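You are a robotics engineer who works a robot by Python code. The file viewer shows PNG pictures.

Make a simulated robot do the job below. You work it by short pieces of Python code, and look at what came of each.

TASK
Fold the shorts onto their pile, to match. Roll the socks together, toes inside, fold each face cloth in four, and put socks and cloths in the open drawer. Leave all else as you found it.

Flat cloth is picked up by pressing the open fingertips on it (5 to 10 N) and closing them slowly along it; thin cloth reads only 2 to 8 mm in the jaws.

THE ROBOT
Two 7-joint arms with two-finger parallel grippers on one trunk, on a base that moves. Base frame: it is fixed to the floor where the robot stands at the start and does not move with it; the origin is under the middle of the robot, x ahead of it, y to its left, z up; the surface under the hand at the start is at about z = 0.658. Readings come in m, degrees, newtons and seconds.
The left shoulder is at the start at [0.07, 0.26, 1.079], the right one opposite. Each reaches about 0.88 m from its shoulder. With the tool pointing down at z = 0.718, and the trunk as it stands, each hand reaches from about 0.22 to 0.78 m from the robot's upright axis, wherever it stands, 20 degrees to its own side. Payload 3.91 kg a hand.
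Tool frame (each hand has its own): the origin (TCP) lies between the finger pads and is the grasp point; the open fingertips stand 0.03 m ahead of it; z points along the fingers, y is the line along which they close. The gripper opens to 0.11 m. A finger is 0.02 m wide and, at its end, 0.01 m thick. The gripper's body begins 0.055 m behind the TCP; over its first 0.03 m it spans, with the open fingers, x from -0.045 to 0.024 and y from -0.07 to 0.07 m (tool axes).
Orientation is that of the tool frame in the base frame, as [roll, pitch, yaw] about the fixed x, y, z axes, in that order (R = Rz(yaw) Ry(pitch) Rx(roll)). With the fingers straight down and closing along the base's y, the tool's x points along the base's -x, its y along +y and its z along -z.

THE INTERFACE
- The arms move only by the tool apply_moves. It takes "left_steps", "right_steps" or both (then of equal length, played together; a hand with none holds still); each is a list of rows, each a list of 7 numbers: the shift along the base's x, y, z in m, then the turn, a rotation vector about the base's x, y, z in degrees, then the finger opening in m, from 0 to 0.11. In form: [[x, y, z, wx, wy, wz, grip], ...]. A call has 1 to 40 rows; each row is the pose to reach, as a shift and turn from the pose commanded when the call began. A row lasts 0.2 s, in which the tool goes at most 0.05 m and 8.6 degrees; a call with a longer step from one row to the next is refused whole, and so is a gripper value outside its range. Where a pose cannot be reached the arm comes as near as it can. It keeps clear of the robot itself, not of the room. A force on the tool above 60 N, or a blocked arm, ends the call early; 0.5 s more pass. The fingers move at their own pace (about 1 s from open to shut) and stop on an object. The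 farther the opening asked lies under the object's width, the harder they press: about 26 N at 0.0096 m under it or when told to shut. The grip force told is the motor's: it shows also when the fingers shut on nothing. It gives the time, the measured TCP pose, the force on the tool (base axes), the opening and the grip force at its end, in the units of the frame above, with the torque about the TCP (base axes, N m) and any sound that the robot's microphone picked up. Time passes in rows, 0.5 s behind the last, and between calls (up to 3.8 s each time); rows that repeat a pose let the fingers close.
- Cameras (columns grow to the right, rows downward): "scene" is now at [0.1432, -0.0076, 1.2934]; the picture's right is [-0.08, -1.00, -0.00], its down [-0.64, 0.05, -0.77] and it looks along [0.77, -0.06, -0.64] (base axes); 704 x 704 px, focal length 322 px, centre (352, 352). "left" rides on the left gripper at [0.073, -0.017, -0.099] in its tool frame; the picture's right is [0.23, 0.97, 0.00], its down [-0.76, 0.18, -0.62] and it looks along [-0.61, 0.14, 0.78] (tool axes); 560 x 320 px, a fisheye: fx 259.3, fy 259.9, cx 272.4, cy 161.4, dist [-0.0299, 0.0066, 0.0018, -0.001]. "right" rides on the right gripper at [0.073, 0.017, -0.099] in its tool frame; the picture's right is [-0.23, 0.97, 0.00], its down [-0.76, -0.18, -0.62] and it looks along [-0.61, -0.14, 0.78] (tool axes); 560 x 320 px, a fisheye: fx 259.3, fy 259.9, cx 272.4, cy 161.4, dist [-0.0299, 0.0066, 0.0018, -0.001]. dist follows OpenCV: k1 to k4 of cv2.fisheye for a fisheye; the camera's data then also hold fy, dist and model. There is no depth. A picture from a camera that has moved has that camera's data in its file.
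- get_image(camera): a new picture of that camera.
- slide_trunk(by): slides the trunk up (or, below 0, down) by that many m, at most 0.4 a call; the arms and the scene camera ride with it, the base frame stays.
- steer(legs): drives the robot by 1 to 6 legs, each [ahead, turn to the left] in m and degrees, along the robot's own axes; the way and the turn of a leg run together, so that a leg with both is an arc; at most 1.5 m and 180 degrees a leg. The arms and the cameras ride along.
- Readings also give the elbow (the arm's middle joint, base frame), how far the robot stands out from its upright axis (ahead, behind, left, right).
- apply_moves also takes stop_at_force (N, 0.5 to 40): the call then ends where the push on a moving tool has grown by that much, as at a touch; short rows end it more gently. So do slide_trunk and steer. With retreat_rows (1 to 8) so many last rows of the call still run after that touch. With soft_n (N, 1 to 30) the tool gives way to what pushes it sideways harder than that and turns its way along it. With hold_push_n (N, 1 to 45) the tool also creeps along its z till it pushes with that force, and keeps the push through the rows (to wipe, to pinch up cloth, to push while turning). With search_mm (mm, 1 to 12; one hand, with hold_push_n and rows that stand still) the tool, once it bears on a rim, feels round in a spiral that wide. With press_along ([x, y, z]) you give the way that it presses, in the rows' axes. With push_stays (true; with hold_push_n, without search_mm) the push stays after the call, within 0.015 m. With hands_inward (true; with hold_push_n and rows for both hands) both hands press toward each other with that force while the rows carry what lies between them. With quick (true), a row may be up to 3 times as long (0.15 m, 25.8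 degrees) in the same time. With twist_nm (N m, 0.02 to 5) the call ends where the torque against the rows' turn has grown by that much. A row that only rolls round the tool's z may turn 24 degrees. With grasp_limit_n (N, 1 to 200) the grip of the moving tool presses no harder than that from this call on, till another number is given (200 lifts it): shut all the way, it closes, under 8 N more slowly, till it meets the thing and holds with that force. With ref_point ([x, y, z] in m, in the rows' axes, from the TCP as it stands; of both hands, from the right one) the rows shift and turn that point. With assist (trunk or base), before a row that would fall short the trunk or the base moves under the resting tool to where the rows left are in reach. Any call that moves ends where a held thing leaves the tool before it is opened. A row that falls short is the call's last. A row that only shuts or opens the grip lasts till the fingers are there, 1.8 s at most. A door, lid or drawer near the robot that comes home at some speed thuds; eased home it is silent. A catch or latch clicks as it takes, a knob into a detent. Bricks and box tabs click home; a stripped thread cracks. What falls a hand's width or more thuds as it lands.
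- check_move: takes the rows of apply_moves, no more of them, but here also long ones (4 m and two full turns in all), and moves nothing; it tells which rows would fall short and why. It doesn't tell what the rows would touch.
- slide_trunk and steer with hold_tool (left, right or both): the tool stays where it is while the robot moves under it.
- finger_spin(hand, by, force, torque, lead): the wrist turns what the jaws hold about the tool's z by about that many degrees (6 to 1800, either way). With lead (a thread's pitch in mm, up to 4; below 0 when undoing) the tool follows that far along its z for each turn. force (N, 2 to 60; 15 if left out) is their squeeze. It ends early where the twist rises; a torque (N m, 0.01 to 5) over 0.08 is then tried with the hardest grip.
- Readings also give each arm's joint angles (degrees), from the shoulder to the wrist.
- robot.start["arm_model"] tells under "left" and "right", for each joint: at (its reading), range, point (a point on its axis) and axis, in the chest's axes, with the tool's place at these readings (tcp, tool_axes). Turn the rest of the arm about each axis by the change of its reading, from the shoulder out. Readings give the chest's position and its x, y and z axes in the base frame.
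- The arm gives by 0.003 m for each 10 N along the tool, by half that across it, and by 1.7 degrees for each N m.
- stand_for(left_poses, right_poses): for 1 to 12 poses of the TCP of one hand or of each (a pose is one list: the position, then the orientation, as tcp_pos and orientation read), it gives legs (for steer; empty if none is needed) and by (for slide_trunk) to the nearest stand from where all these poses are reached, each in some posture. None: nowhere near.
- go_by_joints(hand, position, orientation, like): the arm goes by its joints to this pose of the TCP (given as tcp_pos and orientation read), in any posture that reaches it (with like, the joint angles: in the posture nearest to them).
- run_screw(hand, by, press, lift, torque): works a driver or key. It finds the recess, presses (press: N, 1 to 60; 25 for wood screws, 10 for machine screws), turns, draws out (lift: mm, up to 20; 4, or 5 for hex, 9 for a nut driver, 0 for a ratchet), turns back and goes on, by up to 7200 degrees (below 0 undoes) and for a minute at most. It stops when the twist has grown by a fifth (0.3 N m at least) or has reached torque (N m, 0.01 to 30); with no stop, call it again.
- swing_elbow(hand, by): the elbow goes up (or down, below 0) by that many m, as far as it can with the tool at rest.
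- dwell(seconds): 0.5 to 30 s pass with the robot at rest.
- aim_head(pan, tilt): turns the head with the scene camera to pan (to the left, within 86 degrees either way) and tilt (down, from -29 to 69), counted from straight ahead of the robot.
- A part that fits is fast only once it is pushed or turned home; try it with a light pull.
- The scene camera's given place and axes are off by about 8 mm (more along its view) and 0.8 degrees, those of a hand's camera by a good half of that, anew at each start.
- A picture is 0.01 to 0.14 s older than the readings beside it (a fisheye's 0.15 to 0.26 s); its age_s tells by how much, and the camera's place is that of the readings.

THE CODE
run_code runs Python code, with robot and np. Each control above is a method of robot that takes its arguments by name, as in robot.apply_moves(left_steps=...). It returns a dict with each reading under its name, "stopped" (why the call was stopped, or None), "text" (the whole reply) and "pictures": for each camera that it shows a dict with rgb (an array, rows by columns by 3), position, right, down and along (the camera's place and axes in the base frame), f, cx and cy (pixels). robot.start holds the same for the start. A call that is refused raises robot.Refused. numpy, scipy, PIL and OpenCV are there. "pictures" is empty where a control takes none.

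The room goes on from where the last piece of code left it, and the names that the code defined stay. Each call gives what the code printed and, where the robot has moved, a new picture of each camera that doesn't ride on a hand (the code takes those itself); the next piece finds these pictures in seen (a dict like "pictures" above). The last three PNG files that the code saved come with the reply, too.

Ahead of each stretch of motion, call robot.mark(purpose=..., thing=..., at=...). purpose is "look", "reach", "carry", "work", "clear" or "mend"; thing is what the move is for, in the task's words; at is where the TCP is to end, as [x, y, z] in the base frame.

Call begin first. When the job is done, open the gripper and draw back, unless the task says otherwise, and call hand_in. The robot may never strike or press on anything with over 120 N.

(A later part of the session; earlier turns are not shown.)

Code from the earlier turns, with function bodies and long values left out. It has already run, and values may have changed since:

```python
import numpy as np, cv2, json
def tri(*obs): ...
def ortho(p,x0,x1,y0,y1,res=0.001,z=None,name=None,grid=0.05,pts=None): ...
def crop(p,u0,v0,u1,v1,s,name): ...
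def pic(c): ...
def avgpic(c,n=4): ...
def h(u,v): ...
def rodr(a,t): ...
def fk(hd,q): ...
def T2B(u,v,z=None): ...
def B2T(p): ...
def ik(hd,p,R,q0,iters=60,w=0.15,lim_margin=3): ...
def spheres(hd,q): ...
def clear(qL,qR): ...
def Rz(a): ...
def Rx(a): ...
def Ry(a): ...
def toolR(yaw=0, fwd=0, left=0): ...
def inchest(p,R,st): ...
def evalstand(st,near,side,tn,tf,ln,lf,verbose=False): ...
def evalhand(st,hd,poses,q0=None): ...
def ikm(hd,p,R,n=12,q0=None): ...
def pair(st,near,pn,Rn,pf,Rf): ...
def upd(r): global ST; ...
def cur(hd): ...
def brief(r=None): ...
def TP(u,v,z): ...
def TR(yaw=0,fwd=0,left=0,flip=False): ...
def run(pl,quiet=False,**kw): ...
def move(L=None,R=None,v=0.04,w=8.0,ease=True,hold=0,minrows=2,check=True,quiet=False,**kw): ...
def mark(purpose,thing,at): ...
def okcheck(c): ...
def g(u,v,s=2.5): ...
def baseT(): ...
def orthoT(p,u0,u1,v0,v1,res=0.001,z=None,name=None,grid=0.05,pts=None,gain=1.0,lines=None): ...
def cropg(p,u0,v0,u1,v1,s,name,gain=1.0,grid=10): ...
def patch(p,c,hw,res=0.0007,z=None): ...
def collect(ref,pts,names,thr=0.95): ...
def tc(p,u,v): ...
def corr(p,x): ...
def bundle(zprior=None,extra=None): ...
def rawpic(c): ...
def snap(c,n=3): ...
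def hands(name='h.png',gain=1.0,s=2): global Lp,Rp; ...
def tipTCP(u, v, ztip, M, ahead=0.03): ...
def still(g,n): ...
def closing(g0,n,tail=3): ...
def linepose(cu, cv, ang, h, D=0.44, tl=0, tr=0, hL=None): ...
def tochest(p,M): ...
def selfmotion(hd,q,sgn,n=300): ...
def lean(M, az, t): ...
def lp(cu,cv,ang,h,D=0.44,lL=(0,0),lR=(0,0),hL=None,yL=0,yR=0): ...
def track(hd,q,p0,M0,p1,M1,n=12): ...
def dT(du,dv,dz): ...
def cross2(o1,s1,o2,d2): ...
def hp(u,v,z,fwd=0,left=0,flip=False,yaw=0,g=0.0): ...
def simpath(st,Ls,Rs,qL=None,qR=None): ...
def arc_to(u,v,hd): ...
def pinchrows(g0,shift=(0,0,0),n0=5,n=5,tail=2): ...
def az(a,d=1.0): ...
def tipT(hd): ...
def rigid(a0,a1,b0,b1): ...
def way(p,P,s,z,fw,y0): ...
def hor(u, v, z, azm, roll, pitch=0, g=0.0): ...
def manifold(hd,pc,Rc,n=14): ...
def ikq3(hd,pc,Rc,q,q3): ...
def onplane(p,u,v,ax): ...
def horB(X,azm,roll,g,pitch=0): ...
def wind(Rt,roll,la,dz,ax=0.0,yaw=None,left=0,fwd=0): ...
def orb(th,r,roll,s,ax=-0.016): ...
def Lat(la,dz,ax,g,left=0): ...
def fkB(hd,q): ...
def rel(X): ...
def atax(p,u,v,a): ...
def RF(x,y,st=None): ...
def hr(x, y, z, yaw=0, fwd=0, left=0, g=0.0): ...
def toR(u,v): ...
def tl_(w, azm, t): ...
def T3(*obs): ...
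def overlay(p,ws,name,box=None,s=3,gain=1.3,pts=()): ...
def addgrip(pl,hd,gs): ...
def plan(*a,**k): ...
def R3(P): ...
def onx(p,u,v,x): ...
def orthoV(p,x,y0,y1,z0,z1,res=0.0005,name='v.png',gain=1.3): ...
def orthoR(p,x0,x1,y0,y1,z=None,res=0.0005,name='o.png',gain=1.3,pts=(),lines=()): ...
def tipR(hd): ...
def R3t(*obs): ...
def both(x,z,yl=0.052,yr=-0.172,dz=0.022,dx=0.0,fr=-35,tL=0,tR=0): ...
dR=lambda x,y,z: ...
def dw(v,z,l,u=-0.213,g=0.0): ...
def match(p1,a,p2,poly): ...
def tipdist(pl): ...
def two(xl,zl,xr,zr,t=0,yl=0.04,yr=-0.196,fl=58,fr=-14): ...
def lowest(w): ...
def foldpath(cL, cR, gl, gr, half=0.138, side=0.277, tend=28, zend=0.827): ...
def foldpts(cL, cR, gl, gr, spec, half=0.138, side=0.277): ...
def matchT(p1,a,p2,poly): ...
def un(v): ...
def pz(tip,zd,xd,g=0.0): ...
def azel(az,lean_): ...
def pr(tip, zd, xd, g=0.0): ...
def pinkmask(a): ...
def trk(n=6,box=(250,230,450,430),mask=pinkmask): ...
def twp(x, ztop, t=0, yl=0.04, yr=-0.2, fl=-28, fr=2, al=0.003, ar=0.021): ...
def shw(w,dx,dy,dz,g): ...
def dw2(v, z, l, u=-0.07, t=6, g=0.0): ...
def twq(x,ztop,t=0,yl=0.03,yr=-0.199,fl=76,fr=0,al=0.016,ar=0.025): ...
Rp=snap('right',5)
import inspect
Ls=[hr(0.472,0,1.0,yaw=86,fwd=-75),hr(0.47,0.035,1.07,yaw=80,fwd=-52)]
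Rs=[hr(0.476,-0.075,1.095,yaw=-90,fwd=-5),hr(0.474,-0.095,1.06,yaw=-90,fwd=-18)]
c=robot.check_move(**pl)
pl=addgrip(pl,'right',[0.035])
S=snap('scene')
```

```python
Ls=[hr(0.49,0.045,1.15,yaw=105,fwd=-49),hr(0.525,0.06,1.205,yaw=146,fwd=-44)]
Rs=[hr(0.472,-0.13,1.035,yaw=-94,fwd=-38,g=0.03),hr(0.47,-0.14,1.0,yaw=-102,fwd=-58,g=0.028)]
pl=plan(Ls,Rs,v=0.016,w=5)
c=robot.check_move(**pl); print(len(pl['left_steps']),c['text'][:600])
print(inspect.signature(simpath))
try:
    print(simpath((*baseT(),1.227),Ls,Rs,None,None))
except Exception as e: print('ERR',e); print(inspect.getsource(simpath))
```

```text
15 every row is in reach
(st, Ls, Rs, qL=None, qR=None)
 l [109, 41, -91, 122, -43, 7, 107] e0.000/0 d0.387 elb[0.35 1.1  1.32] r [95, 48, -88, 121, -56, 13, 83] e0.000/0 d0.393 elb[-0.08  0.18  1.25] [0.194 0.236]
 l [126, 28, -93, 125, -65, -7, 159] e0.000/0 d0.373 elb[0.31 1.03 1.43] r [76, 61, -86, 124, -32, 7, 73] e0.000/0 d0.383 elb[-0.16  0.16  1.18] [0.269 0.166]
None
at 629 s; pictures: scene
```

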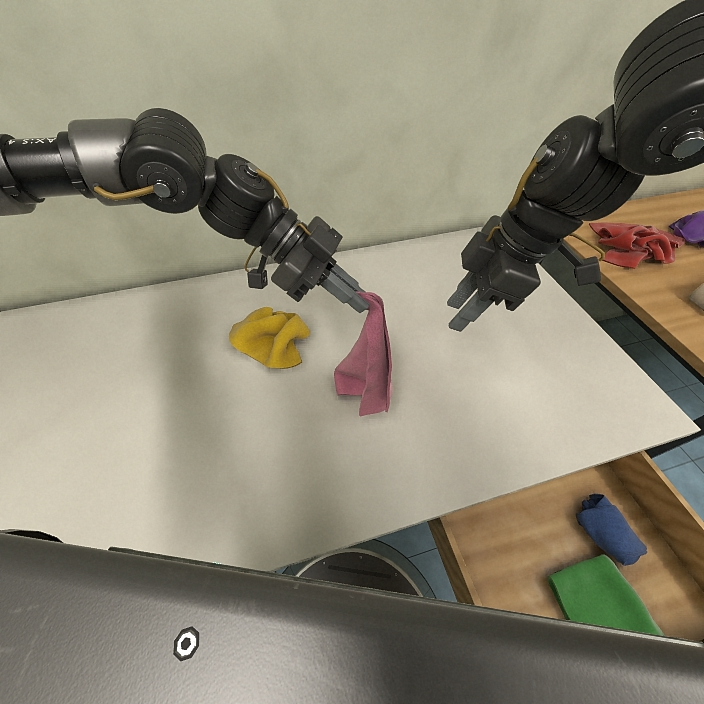

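```python
mark('mend','pink face cloth',Ls[-1][0])
r=run(pl)
```

```text
t 632.1 stopped: None | base T [-0.18   0.801] -24.2 chest z 1.2267 out [0.54, 0.28, 0.47, 0.64]
  left T [0.313  0.6599 1.2268] [179.6, 44.2, 111.9] F [0.2, -0.1, -0.3] w 0.0032 gf 13.3 q [128, 28, -96, 125, -63, -7, 159] elb [0.3  1.03 1.44]
  right T [0.1781 0.461  1.0163] [179.5, 57.9, -136.2] F [-0.1, 0.3, 0.3] w 0.0287 gf 0.0 q [90, 59, -106, 123, -21, 9, 74] elb [-0.15  0.16  1.22]
  > left joints allow a turn about the tool's z of: [330.0, -10.0]
  > right joints allow a turn about the tool's z of: [90.0, -240.0]
at 632 s; pictures: scene
```

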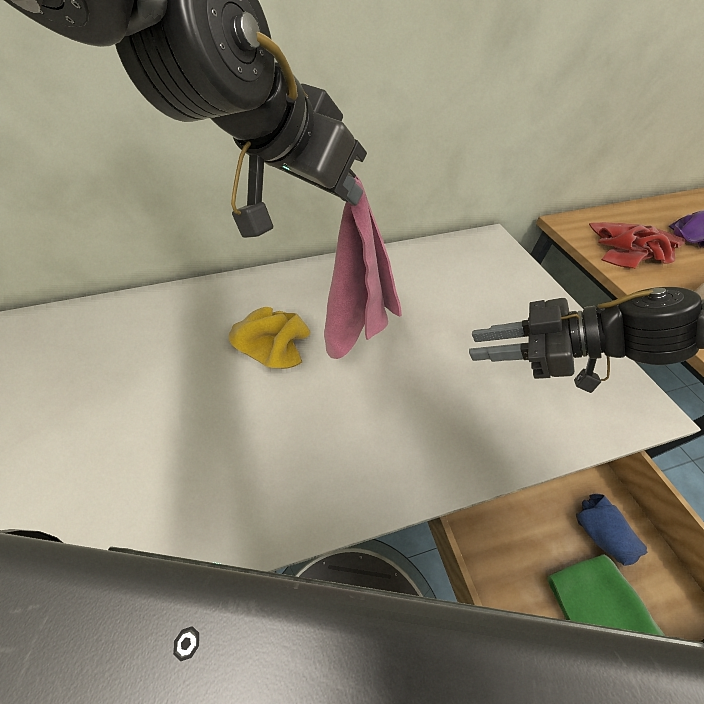

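```python
S=snap('scene'); cropg(S,270,160,450,400,5,'s.png',1.3)
hands(gain=1.2)
```

```text
at 635 s; pictures: s.png, h.png
```

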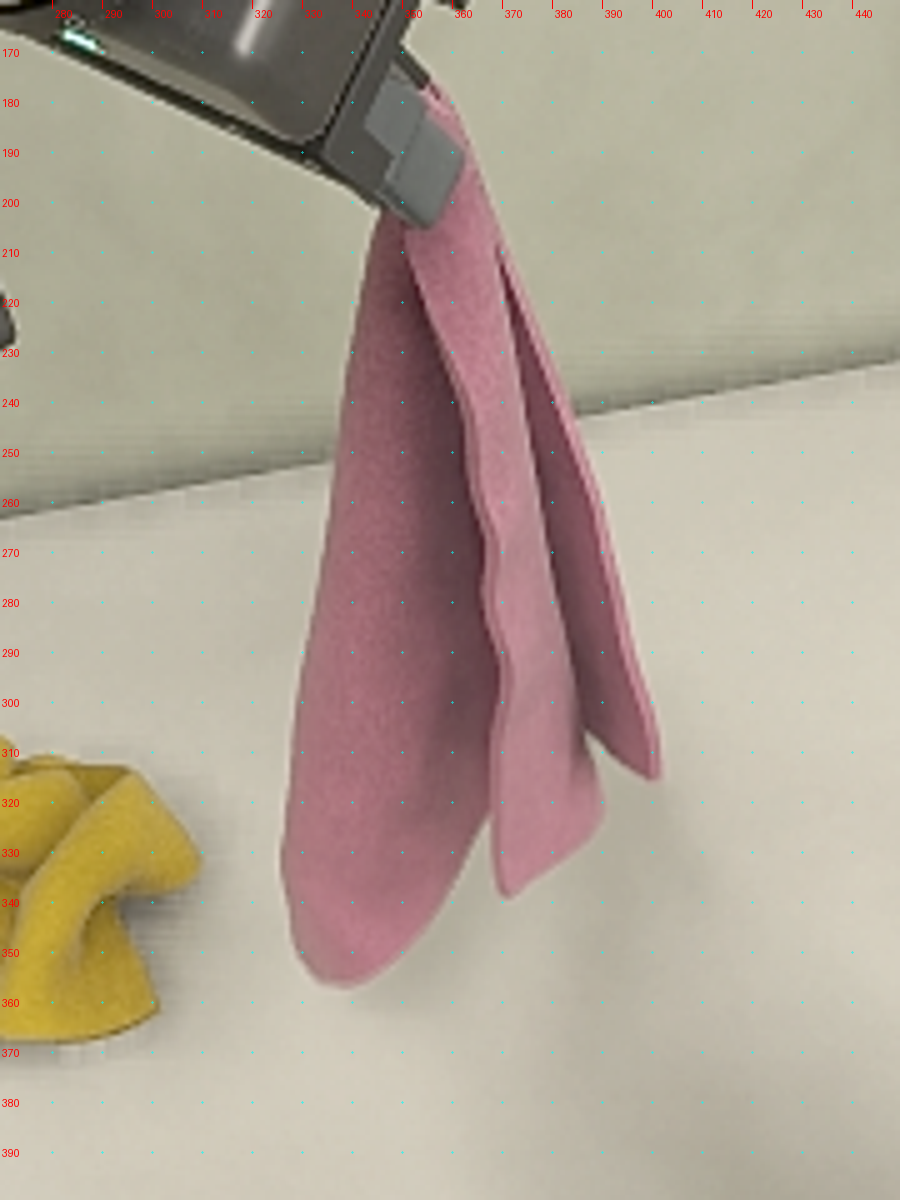

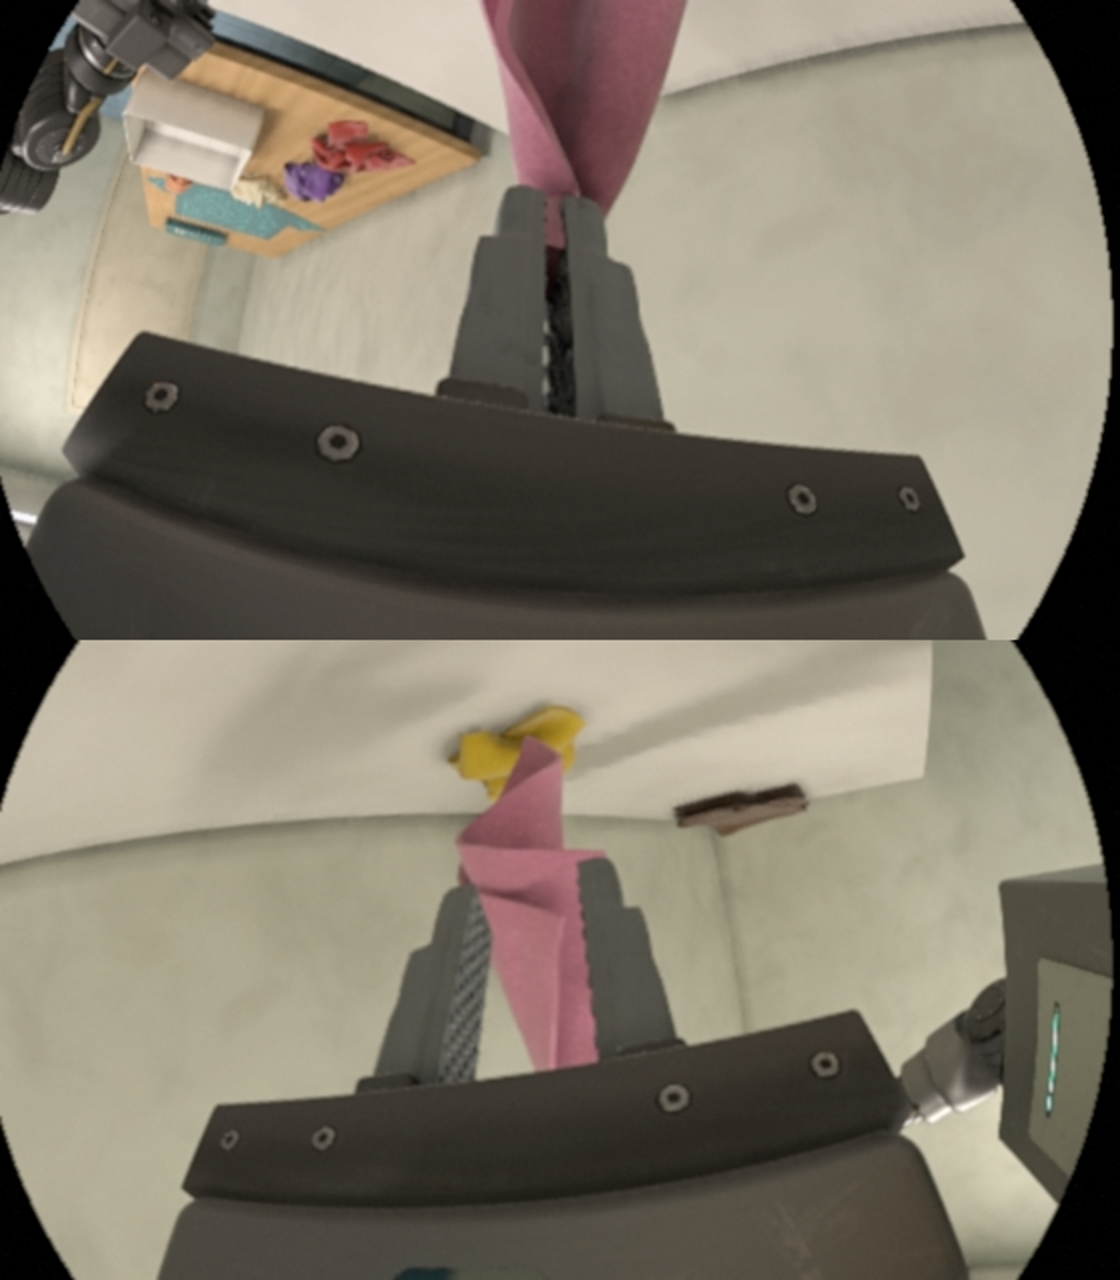

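```python
trk(3,box=(310,170,450,400))
S=snap('scene'); cropg(S,340,240,420,350,10,'s.png',1.3)
hands(gain=1.2); cropg(Rp,210,40,330,220,7,'r.png',1.2)
```

```text
None 359.0 280.9 (np.int64(396), np.int64(319)) (np.int64(327), np.int64(338))
None 359.0 281.0 (np.int64(396), np.int64(319)) (np.int64(329), np.int64(344))
None 359.0 281.1 (np.int64(396), np.int64(319)) (np.int64(329), np.int64(344))
at 637 s; pictures: s.png, h.png, r.png
```

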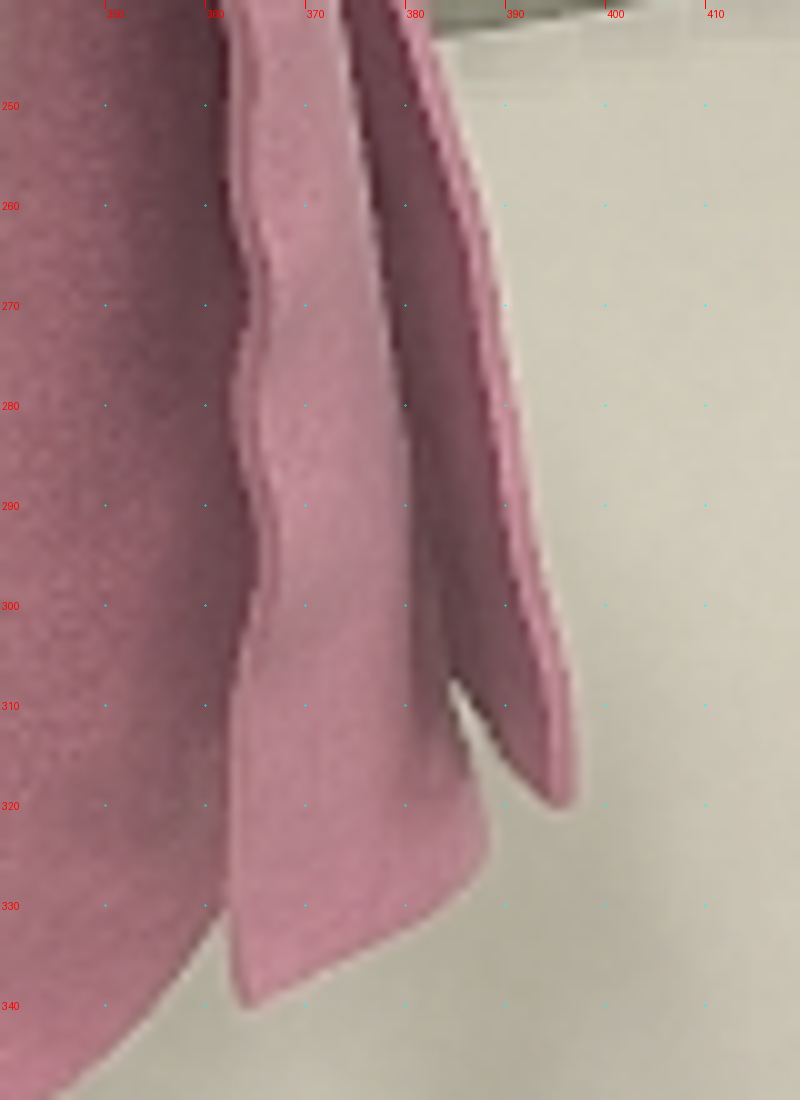

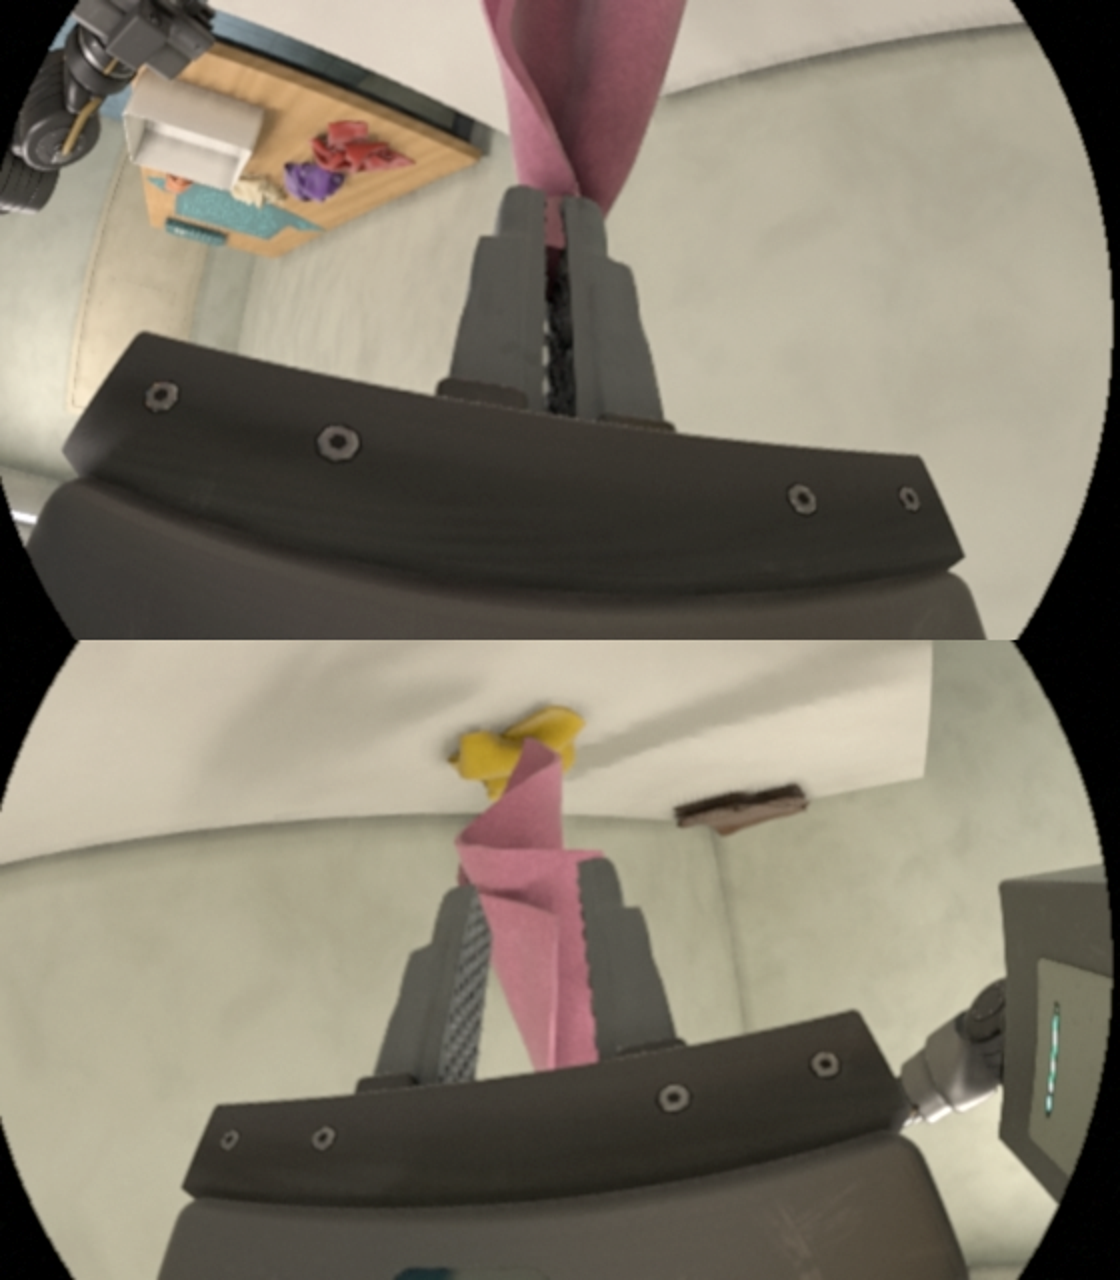

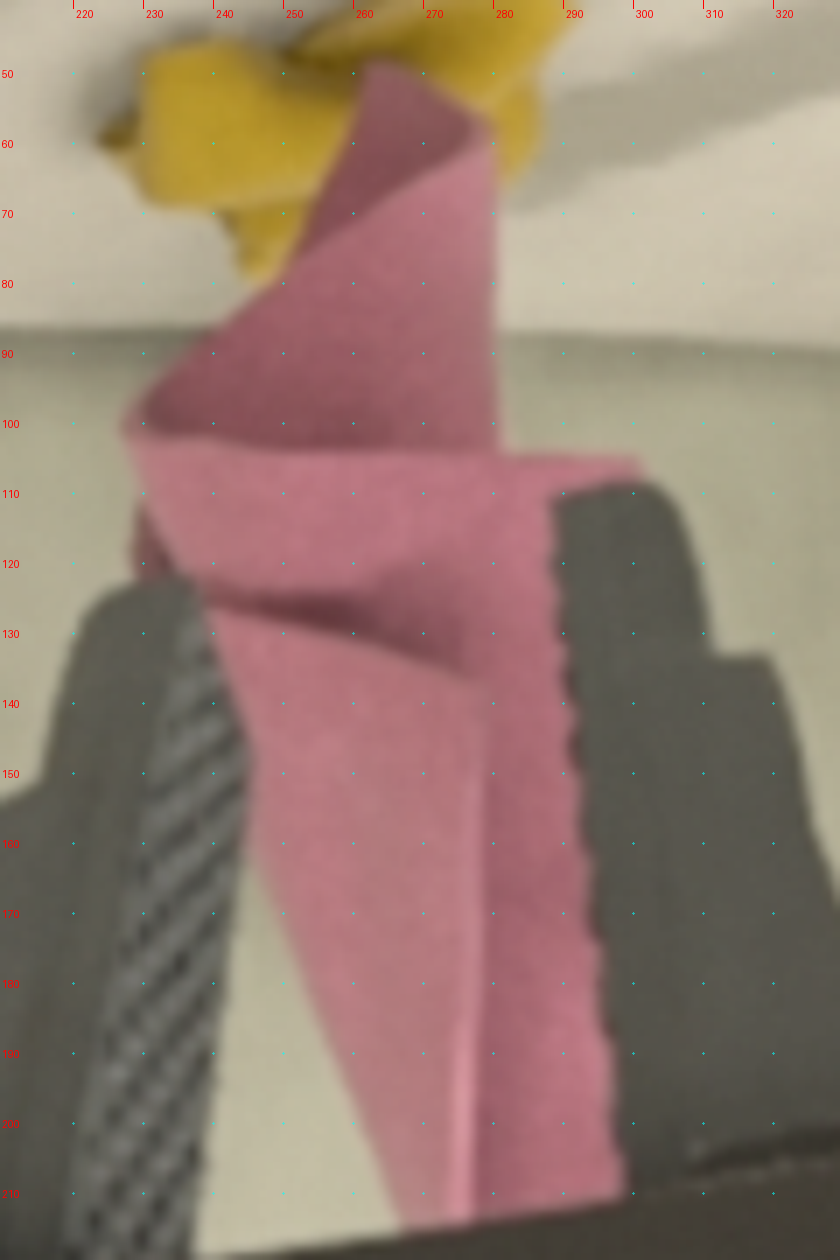

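```python
B=R3t((S,395.7,320),(Rp,277.5,137))
D=R3t((S,364,340),(Rp,301,105))
up=[(277.5,137),(277.5,160),(276.5,190),(275.5,213)]
for a in [(395.8,308),(392.5,295),(390,280),(387,265)]:
    print('up',match(S,a,Rp,up))
lo=[(277.5,137),(262,131.5),(250,128),(238,125.5),(229,122)]
for a in [(392,317.5),(388,313),(385,307.5)]:
    print('lo',match(S,a,Rp,lo))
lo2=[(301,105),(280,104.5),(260,104),(240,103),(228,101)]
for a in [(372,336),(380,332),(387,326)]:
    print('Dlo',match(S,a,Rp,lo2))
print(tipR('left'),tipR('right'))
```

```text
[ 0.5019 -0.0146  1.0068] [0.0007 0.0007]
[0.4787 0.0358 0.9731] [0.0008 0.0008]
up (array([ 0.5073, -0.0121,  1.0304]), 0.0002, array([277.5, 158.8]))
up (array([ 0.5148, -0.0043,  1.0514]), 0.0002, array([277. , 176.5]))
up (array([0.5226, 0.0022, 1.0756]), 0.0002, array([276.2, 195.8]))
up (array([0.5305, 0.0094, 1.0971]), 0.0002, array([275.6, 210.7]))
lo (array([ 0.5134, -0.0084,  1.0006]), 0.0, array([268.2, 133.7]))
lo (array([ 0.5312, -0.0011,  0.9922]), 0.0001, array([254.8, 129.4]))
lo (array([0.5525, 0.0051, 0.9836]), 0.0, array([239.8, 125.9]))
Dlo (array([0.4935, 0.0229, 0.9695]), 0.0001, array([286.3, 104.6]))
Dlo (array([0.5064, 0.0096, 0.9671]), 0.0001, array([273. , 104.3]))
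Dlo (array([ 0.5268, -0.0021,  0.962 ]), 0.0001, array([253. , 103.6]))
[0.5246 0.0616 1.2053] [ 0.4707 -0.1388  1.0004]
at 637 s; pictures: none, as the robot has not moved
```

```python
eA=un(np.array([0.5226,0.0022,1.0756])-B); eL=un(np.array([0.5312,-0.0011,0.9922])-B); print(eA,eL,eA@eL)
G=B+0.018*eA+0.025*eL; print(G)
for dz in(0,10,18,25):
    Rr=Rz(dz); z_=Rr@eL; x_=Rr@(-eA)
    g_=pr(G,z_,x_,0.024); p_=pr(G-0.06*z_,z_,x_,0.024)
    print(dz,z_.round(2)); simpath((*baseT(),1.227),None,[p_,g_])
```

```text
[0.28051925 0.22712379 0.9325898 ] [ 0.82806991  0.38043032 -0.41179242] -0.06533908266057475
[ 5.27647971e-01 -9.63399534e-04  1.01326401e+00]
0 [ 0.83  0.38 -0.41]
Traceback (most recent call last):
  File "code245", line 7, in <module>
    print(dz,z_.round(2)); simpath((*baseT(),1.227),None,[p_,g_])
                           ~~~~~~~^^^^^^^^^^^^^^^^^^^^^^^^^^^^^^^
  File "code40", line 15, in simpath
    for a,c in zip(Ls,Rs):
               ~~~^^^^^^^
TypeError: 'NoneType' object is not iterable
at 637 s; pictures: none, as the robot has not moved
```

```python
Lc=hr(0.525,0.06,1.205,yaw=146,fwd=-44)
for dz in(0,10,18,25):
    Rr=Rz(dz); z_=Rr@eL; x_=Rr@(-eA)
    g_=pr(G,z_,x_,0.024); p_=pr(G-0.055*z_,z_,x_,0.024)
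    print(dz,z_.round(2)); simpath((*baseT(),1.227),[Lc,Lc],[p_,g_])
    pl=plan(None,[p_,g_],v=0.025); print(robot.check_move(**pl)['text'][:300])
```

```text
0 [ 0.83  0.38 -0.41]
 l [126, 28, -92, 125, -66, -7, 159] e0.000/0 d0.374 elb[0.31 1.03 1.43] r [74, 25, -102, 141, 14, -92, 72] e0.001/0 d0.296 elb[0.03 0.27 1.12] [0.152 0.105]
 l [126, 28, -92, 125, -66, -7, 159] e0.000/0 d0.374 elb[0.31 1.03 1.43] r [67, 24, -97, 131, 24, -84, 56] e0.000/0 d0.349 elb[0.02 0.29 1.08] [0.138 0.15 ]
right hand would fall short: row 6 (row 6: joint 4 at its end (1 is at the shoulder); short by 0.016 m and 8.0 degrees; another posture of the arm reaches the last pose; with assist the robot looks for a place from which the rows are in reach)
10 [ 0.75  0.52 -0.41]
 l [126, 28, -92, 125, -66, -7, 159] e0.000/0 d0.374 elb[0.31 1.03 1.43] r [102, 25, -125, 141, -7, -73, 114] e0.000/0 d0.295 elb[0.04 0.27 1.28] [0.162 0.127]
 l [126, 28, -92, 125, -66, -7, 159] e0.000/0 d0.374 elb[0.31 1.03 1.43] r [97, 22, -122, 131, -4, -67, 109] e0.000/0 d0.349 elb[0.06 0.28 1.25] [0.144 0.166]
every row is in reach
18 [ 0.67  0.62 -0.41]
 l [126, 28, -92, 125, -66, -7, 159] e0.000/0 d0.374 elb[0.31 1.03 1.43] r [76, 39, -88, 139, -30, -58, 101] e0.000/0 d0.305 elb[-0.03  0.22  1.15] [0.169 0.148]
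 l [126, 28, -92, 125, -66, -7, 159] e0.000/0 d0.374 elb[0.31 1.03 1.43] r [69, 33, -85, 129, -24, -55, 90] e0.000/0 d0.356 elb[-0.01  0.24  1.11] [0.15  0.166]
every row is in reach
25 [ 0.59  0.69 -0.41]
 l [126, 28, -92, 125, -66, -7, 159] e0.000/0 d0.374 elb[0.31 1.03 1.43] r [73, 43, -85, 136, -26, -45, 91] e0.000/0 d0.320 elb[-0.06  0.2   1.14] [0.173 0.166]
 l [126, 28, -92, 125, -66, -7, 159] e0.000/0 d0.374 elb[0.31 1.03 1.43] r [69, 36, -84, 127, -23, -44, 84] e0.000/0 d0.366 elb[-0.03  0.23  1.12] [0.155 0.166]
every row is in reach
at 637 s; pictures: scene
```

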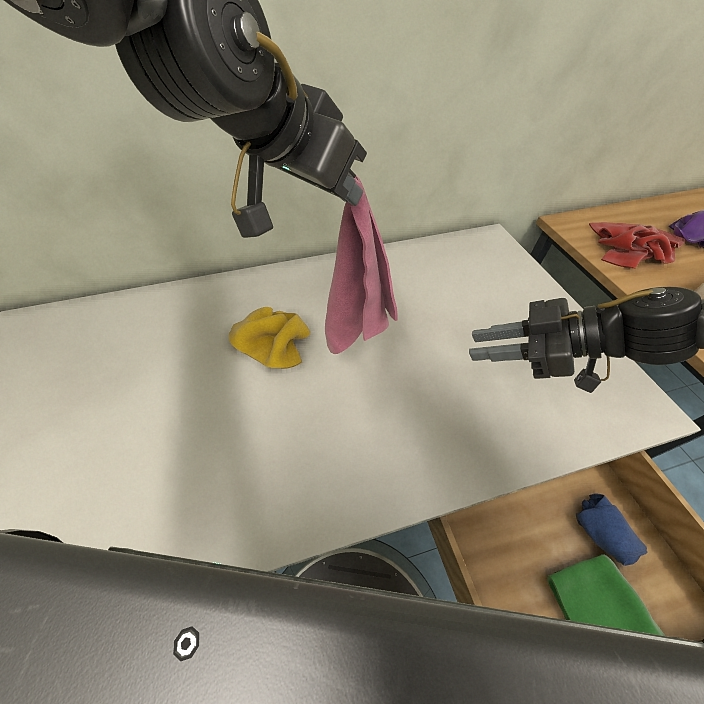

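```python
Rr=Rz(20); z_=Rr@eL; x_=Rr@(-eA)
nrm=un(np.cross(z_,[0,0,1]))  # toward the outer (right) side
print(nrm)
Gs=G+0.003*nrm
grip=pr(Gs,z_,x_,0.026); pre=pr(Gs-0.052*z_,z_,x_,0.026)
mark('mend','pink face cloth second corner',grip[0])
r=move(None,[pre],v=0.025)
S=snap('scene'); hands(gain=1.2)
overlay(Rp,[grip],'o2.png',box=(180,20,360,220),s=6)
overlay(S,[grip],'o1.png',box=(330,240,470,370),s=7)
```

```text
[ 0.70308334 -0.71110746  0.        ]
t 639.3 stopped: None | base T [-0.18   0.801] -24.2 chest z 1.2279 out [0.54, 0.28, 0.47, 0.55]
  left T [0.3128 0.6593 1.2268] [179.5, 44.2, 111.8] F [0.1, 0.1, -0.4] w 0.0032 gf 13.0 q [128, 28, -96, 125, -63, -7, 159] elb [0.3  1.03 1.44]
  right T [0.2312 0.5554 1.047 ] [-168.6, 65.3, -157.2] F [-0.1, 0.5, 0.2] w 0.0259 gf 0.1 q [84, 40, -103, 137, -13, -54, 93] elb [-0.03  0.21  1.19]
  > right joints allow a turn about the tool's z of: [80.0, -270.0]
at 640 s; pictures: scene, h.png, o2.png, o1.png
```

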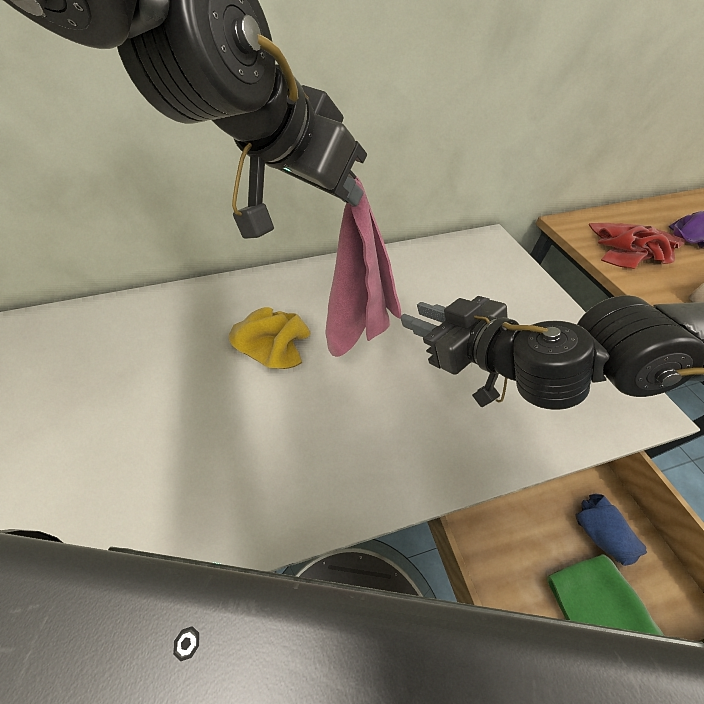

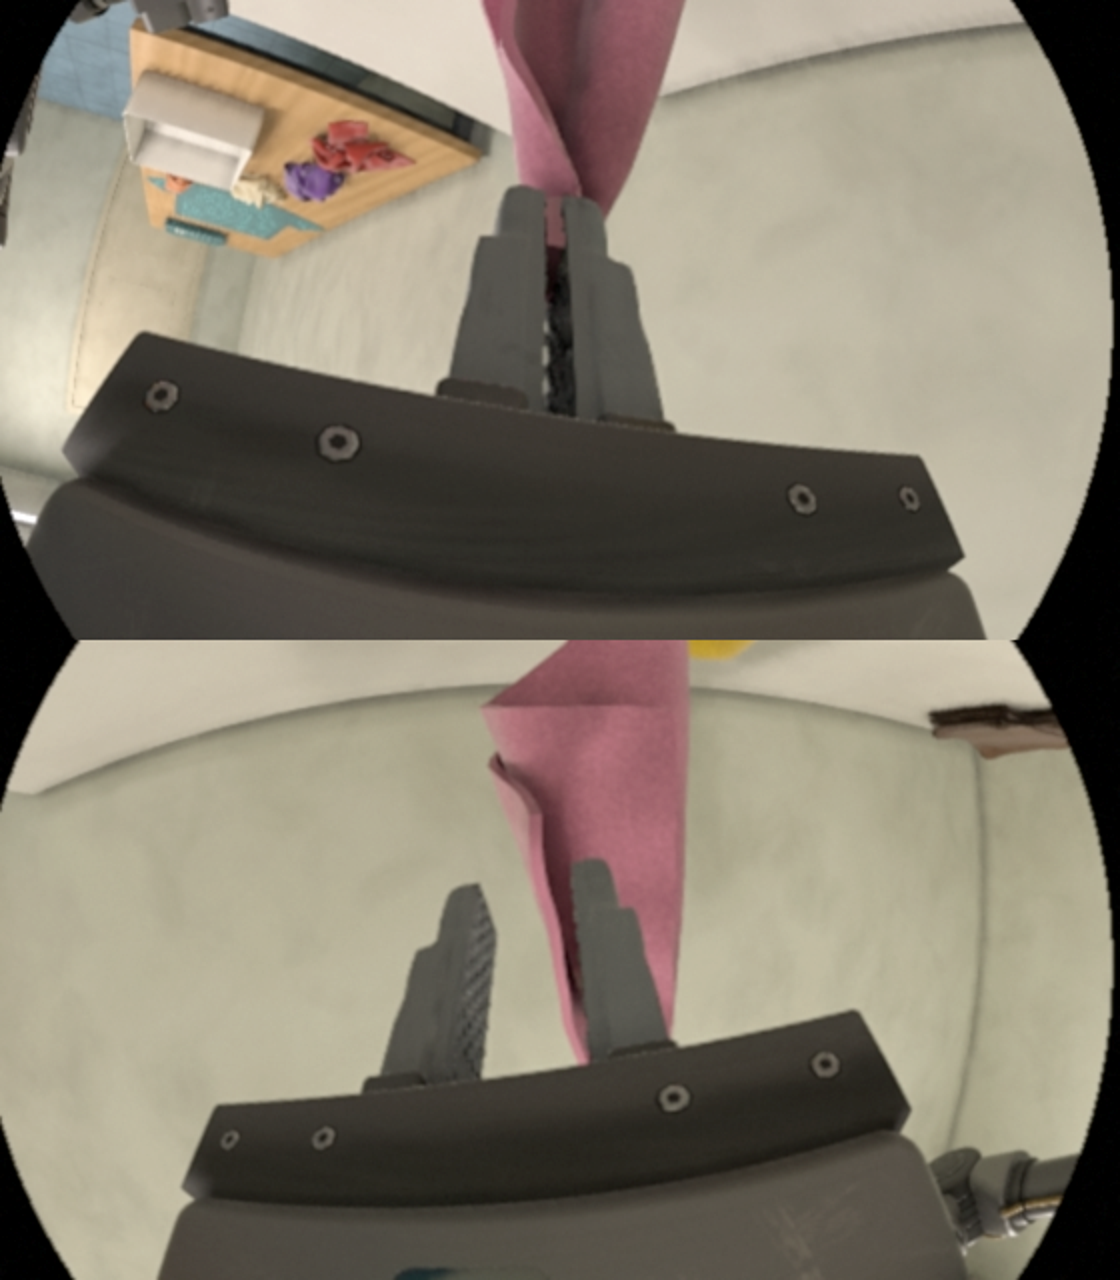

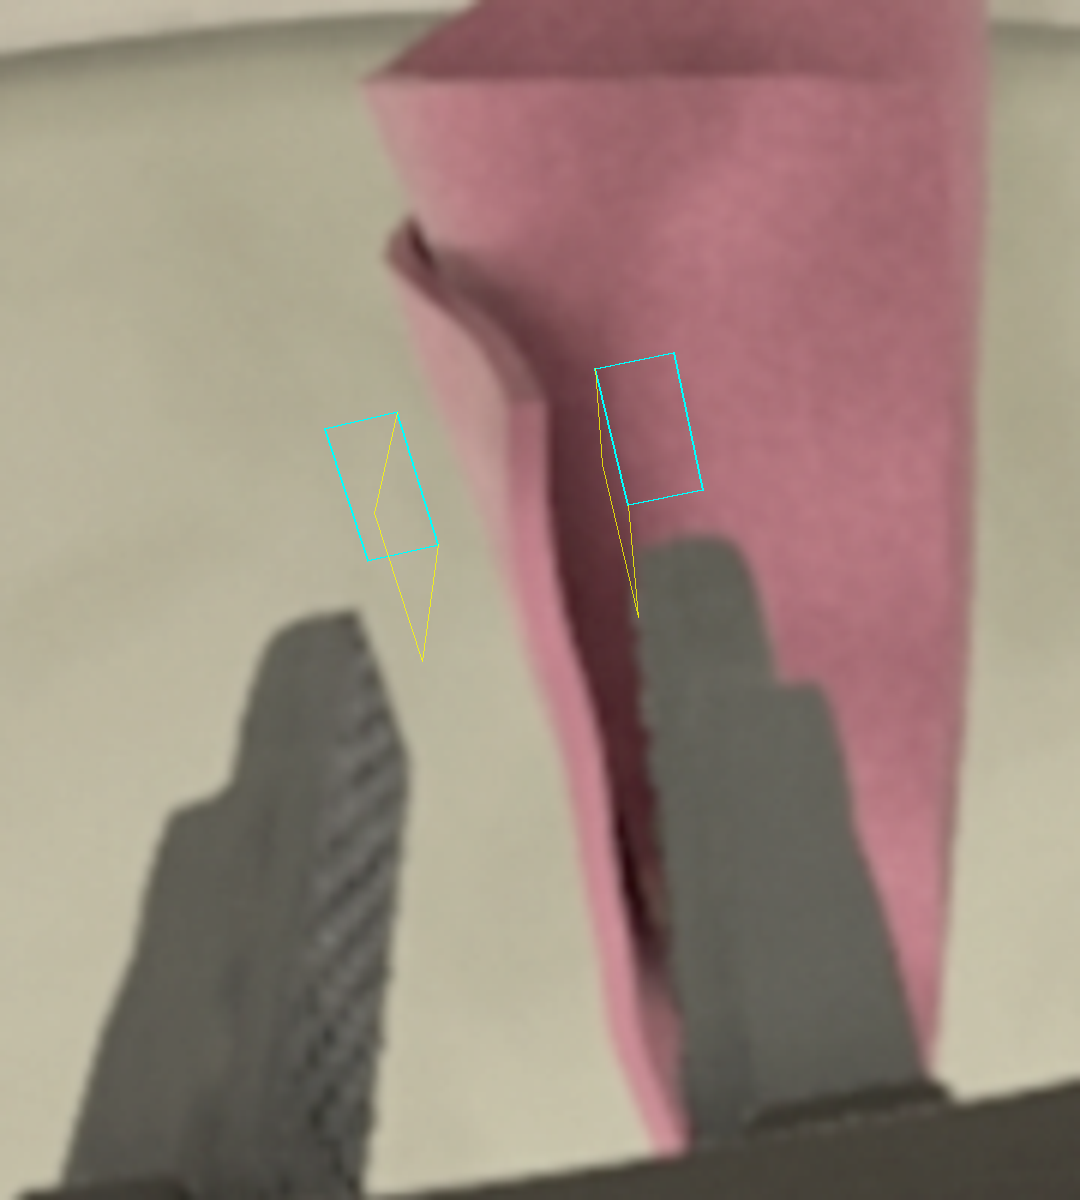

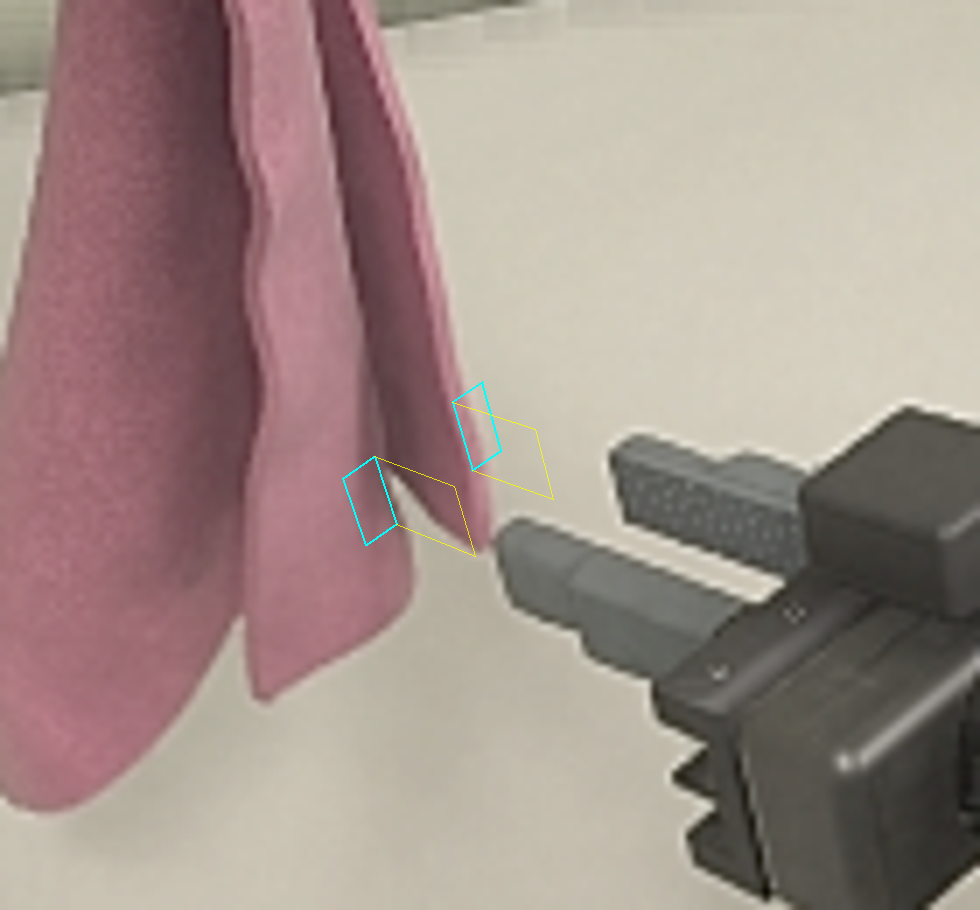

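```python
X,e=tri((S,399,318),(Rp,267.8,87)); print(R3(X),e, grip[1].T@(X-grip[0]))
trk(2,box=(310,170,402,400))
```

```text
[ 0.50718627 -0.01954477  1.00813027] [0.0006664998552793785, 0.0006664998552794112] [0.01561209 0.00559214 0.00694936]
None 360.1 282.3 (np.int64(400), np.int64(316)) (np.int64(327), np.int64(336))
None 360.2 282.3 (np.int64(400), np.int64(316)) (np.int64(331), np.int64(349))
at 640 s; pictures: none, as the robot has not moved
```

```python
grip=pr(Gs+0.002*z_,z_,x_,0.026)
pl=plan(None,[grip],v=0.016); pl=addgrip(pl,'right',[0.0]); r=run(pl)
S=snap('scene'); hands(gain=1.2); cropg(S,330,240,470,370,7,'s.png',1.3)
```

```text
t 642.3 stopped: None | base T [-0.18   0.801] -24.2 chest z 1.2269 out [0.55, 0.28, 0.47, 0.51]
  left T [0.3129 0.6594 1.2267] [179.6, 44.2, 111.8] F [0.1, 0.0, -0.3] w 0.0032 gf 13.5 q [128, 28, -96, 125, -62, -7, 159] elb [0.3  1.03 1.44]
  right T [0.2795 0.5721 1.0244] [-168.6, 65.3, -157.0] F [-0.3, 0.4, 0.2] w 0.0032 gf 20.5 q [82, 33, -103, 127, -9, -51, 89] elb [-0.    0.23  1.17]
  > right joints allow a turn about the tool's z of: [80.0, -260.0]
at 643 s; pictures: scene, h.png, s.png
```

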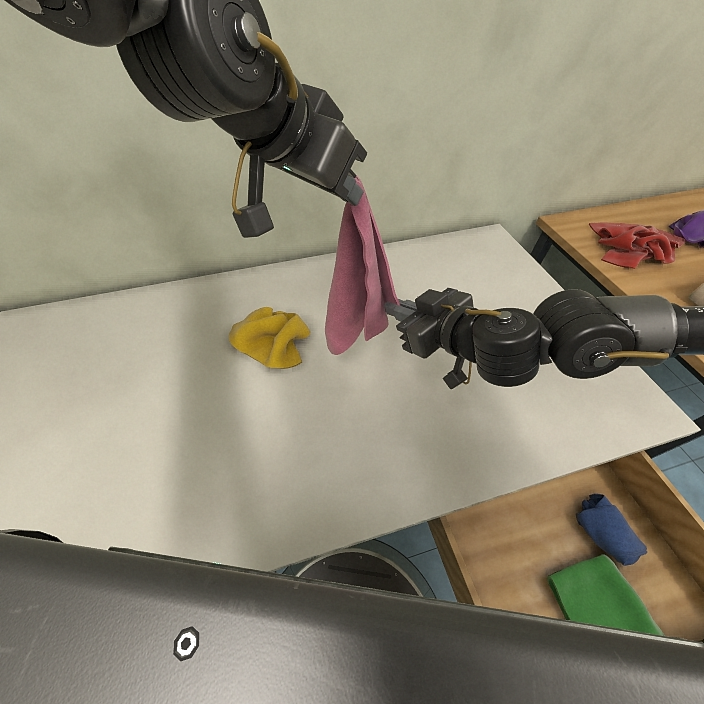

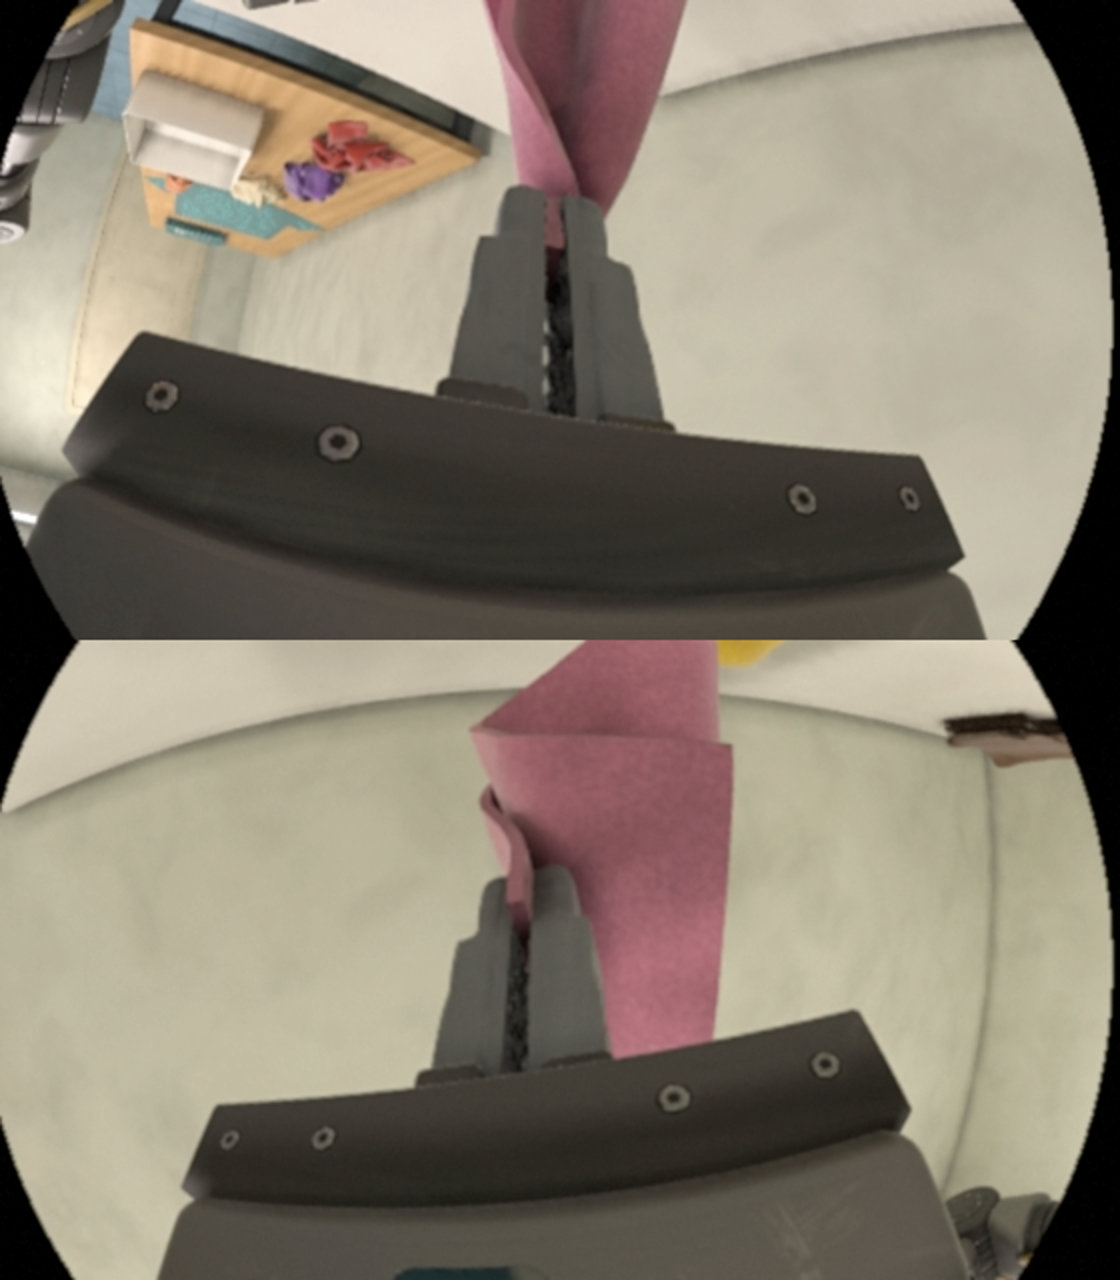

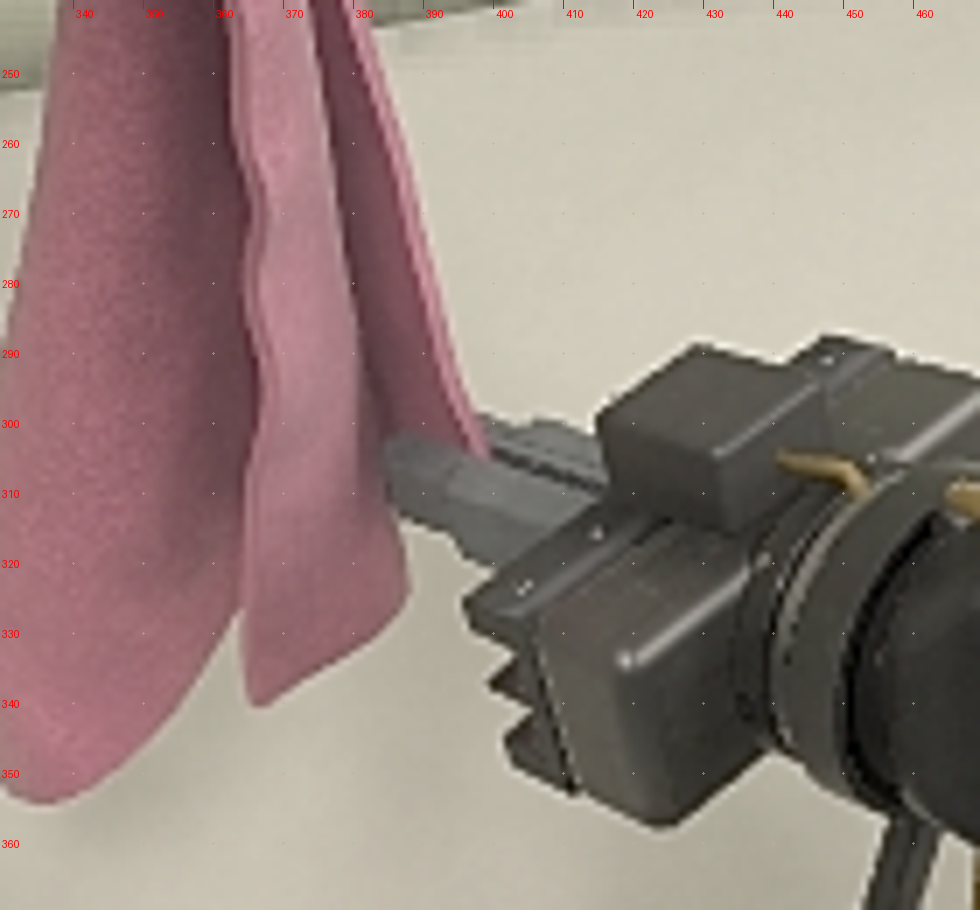

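```python
kw=dict(yl=0.04,yr=-0.197,fl=-5,fr=0,al=0.025,ar=0.025)
l3,r3=twp(0.457,1.108,0,**kw)
Ls=[hr(0.505,0.055,1.18,yaw=124,fwd=-32),hr(0.472,0.045,1.125,yaw=100,fwd=-14),l3]
Rs=[hr(0.505,-0.095,1.035,yaw=-114,fwd=-42),hr(0.472,-0.172,1.07,yaw=-97,fwd=-14),r3]
pl=plan(Ls,Rs,v=0.02,w=6); print(len(pl['left_steps']),tipdist(pl))
c=robot.check_move(**pl); print(c['text'][:400])
if okcheck(c):
    mark('mend','pink face cloth',l3[0]); r=run(pl)
```

```text
15 [0.203 0.204 0.205 0.206 0.207 0.209 0.211 0.213 0.215 0.218 0.222 0.226
 0.231 0.235 0.237]
every row is in reach
t 646.1 stopped: None | base T [-0.18   0.801] -24.2 chest z 1.2271 out [0.52, 0.28, 0.36, 0.48]
  left T [0.2543 0.6524 1.1133] [180.0, 4.7, 56.0] F [0.1, -0.3, 0.0] w 0.0032 gf 13.5 q [123, 10, -106, 108, -66, 27, 100] elb [0.3  0.91 1.42]
  right T [0.1566 0.4339 1.1134] [179.6, -0.3, -124.1] F [0.0, 0.2, -0.3] w 0.0032 gf 12.6 q [128, 27, -115, 117, -69, 27, 88] elb [-0.03  0.29  1.43]
  > left joints allow a turn about the tool's z of: [280.0, -70.0]
  > right joints allow a turn about the tool's z of: [80.0, -260.0]
at 646 s; pictures: scene
```

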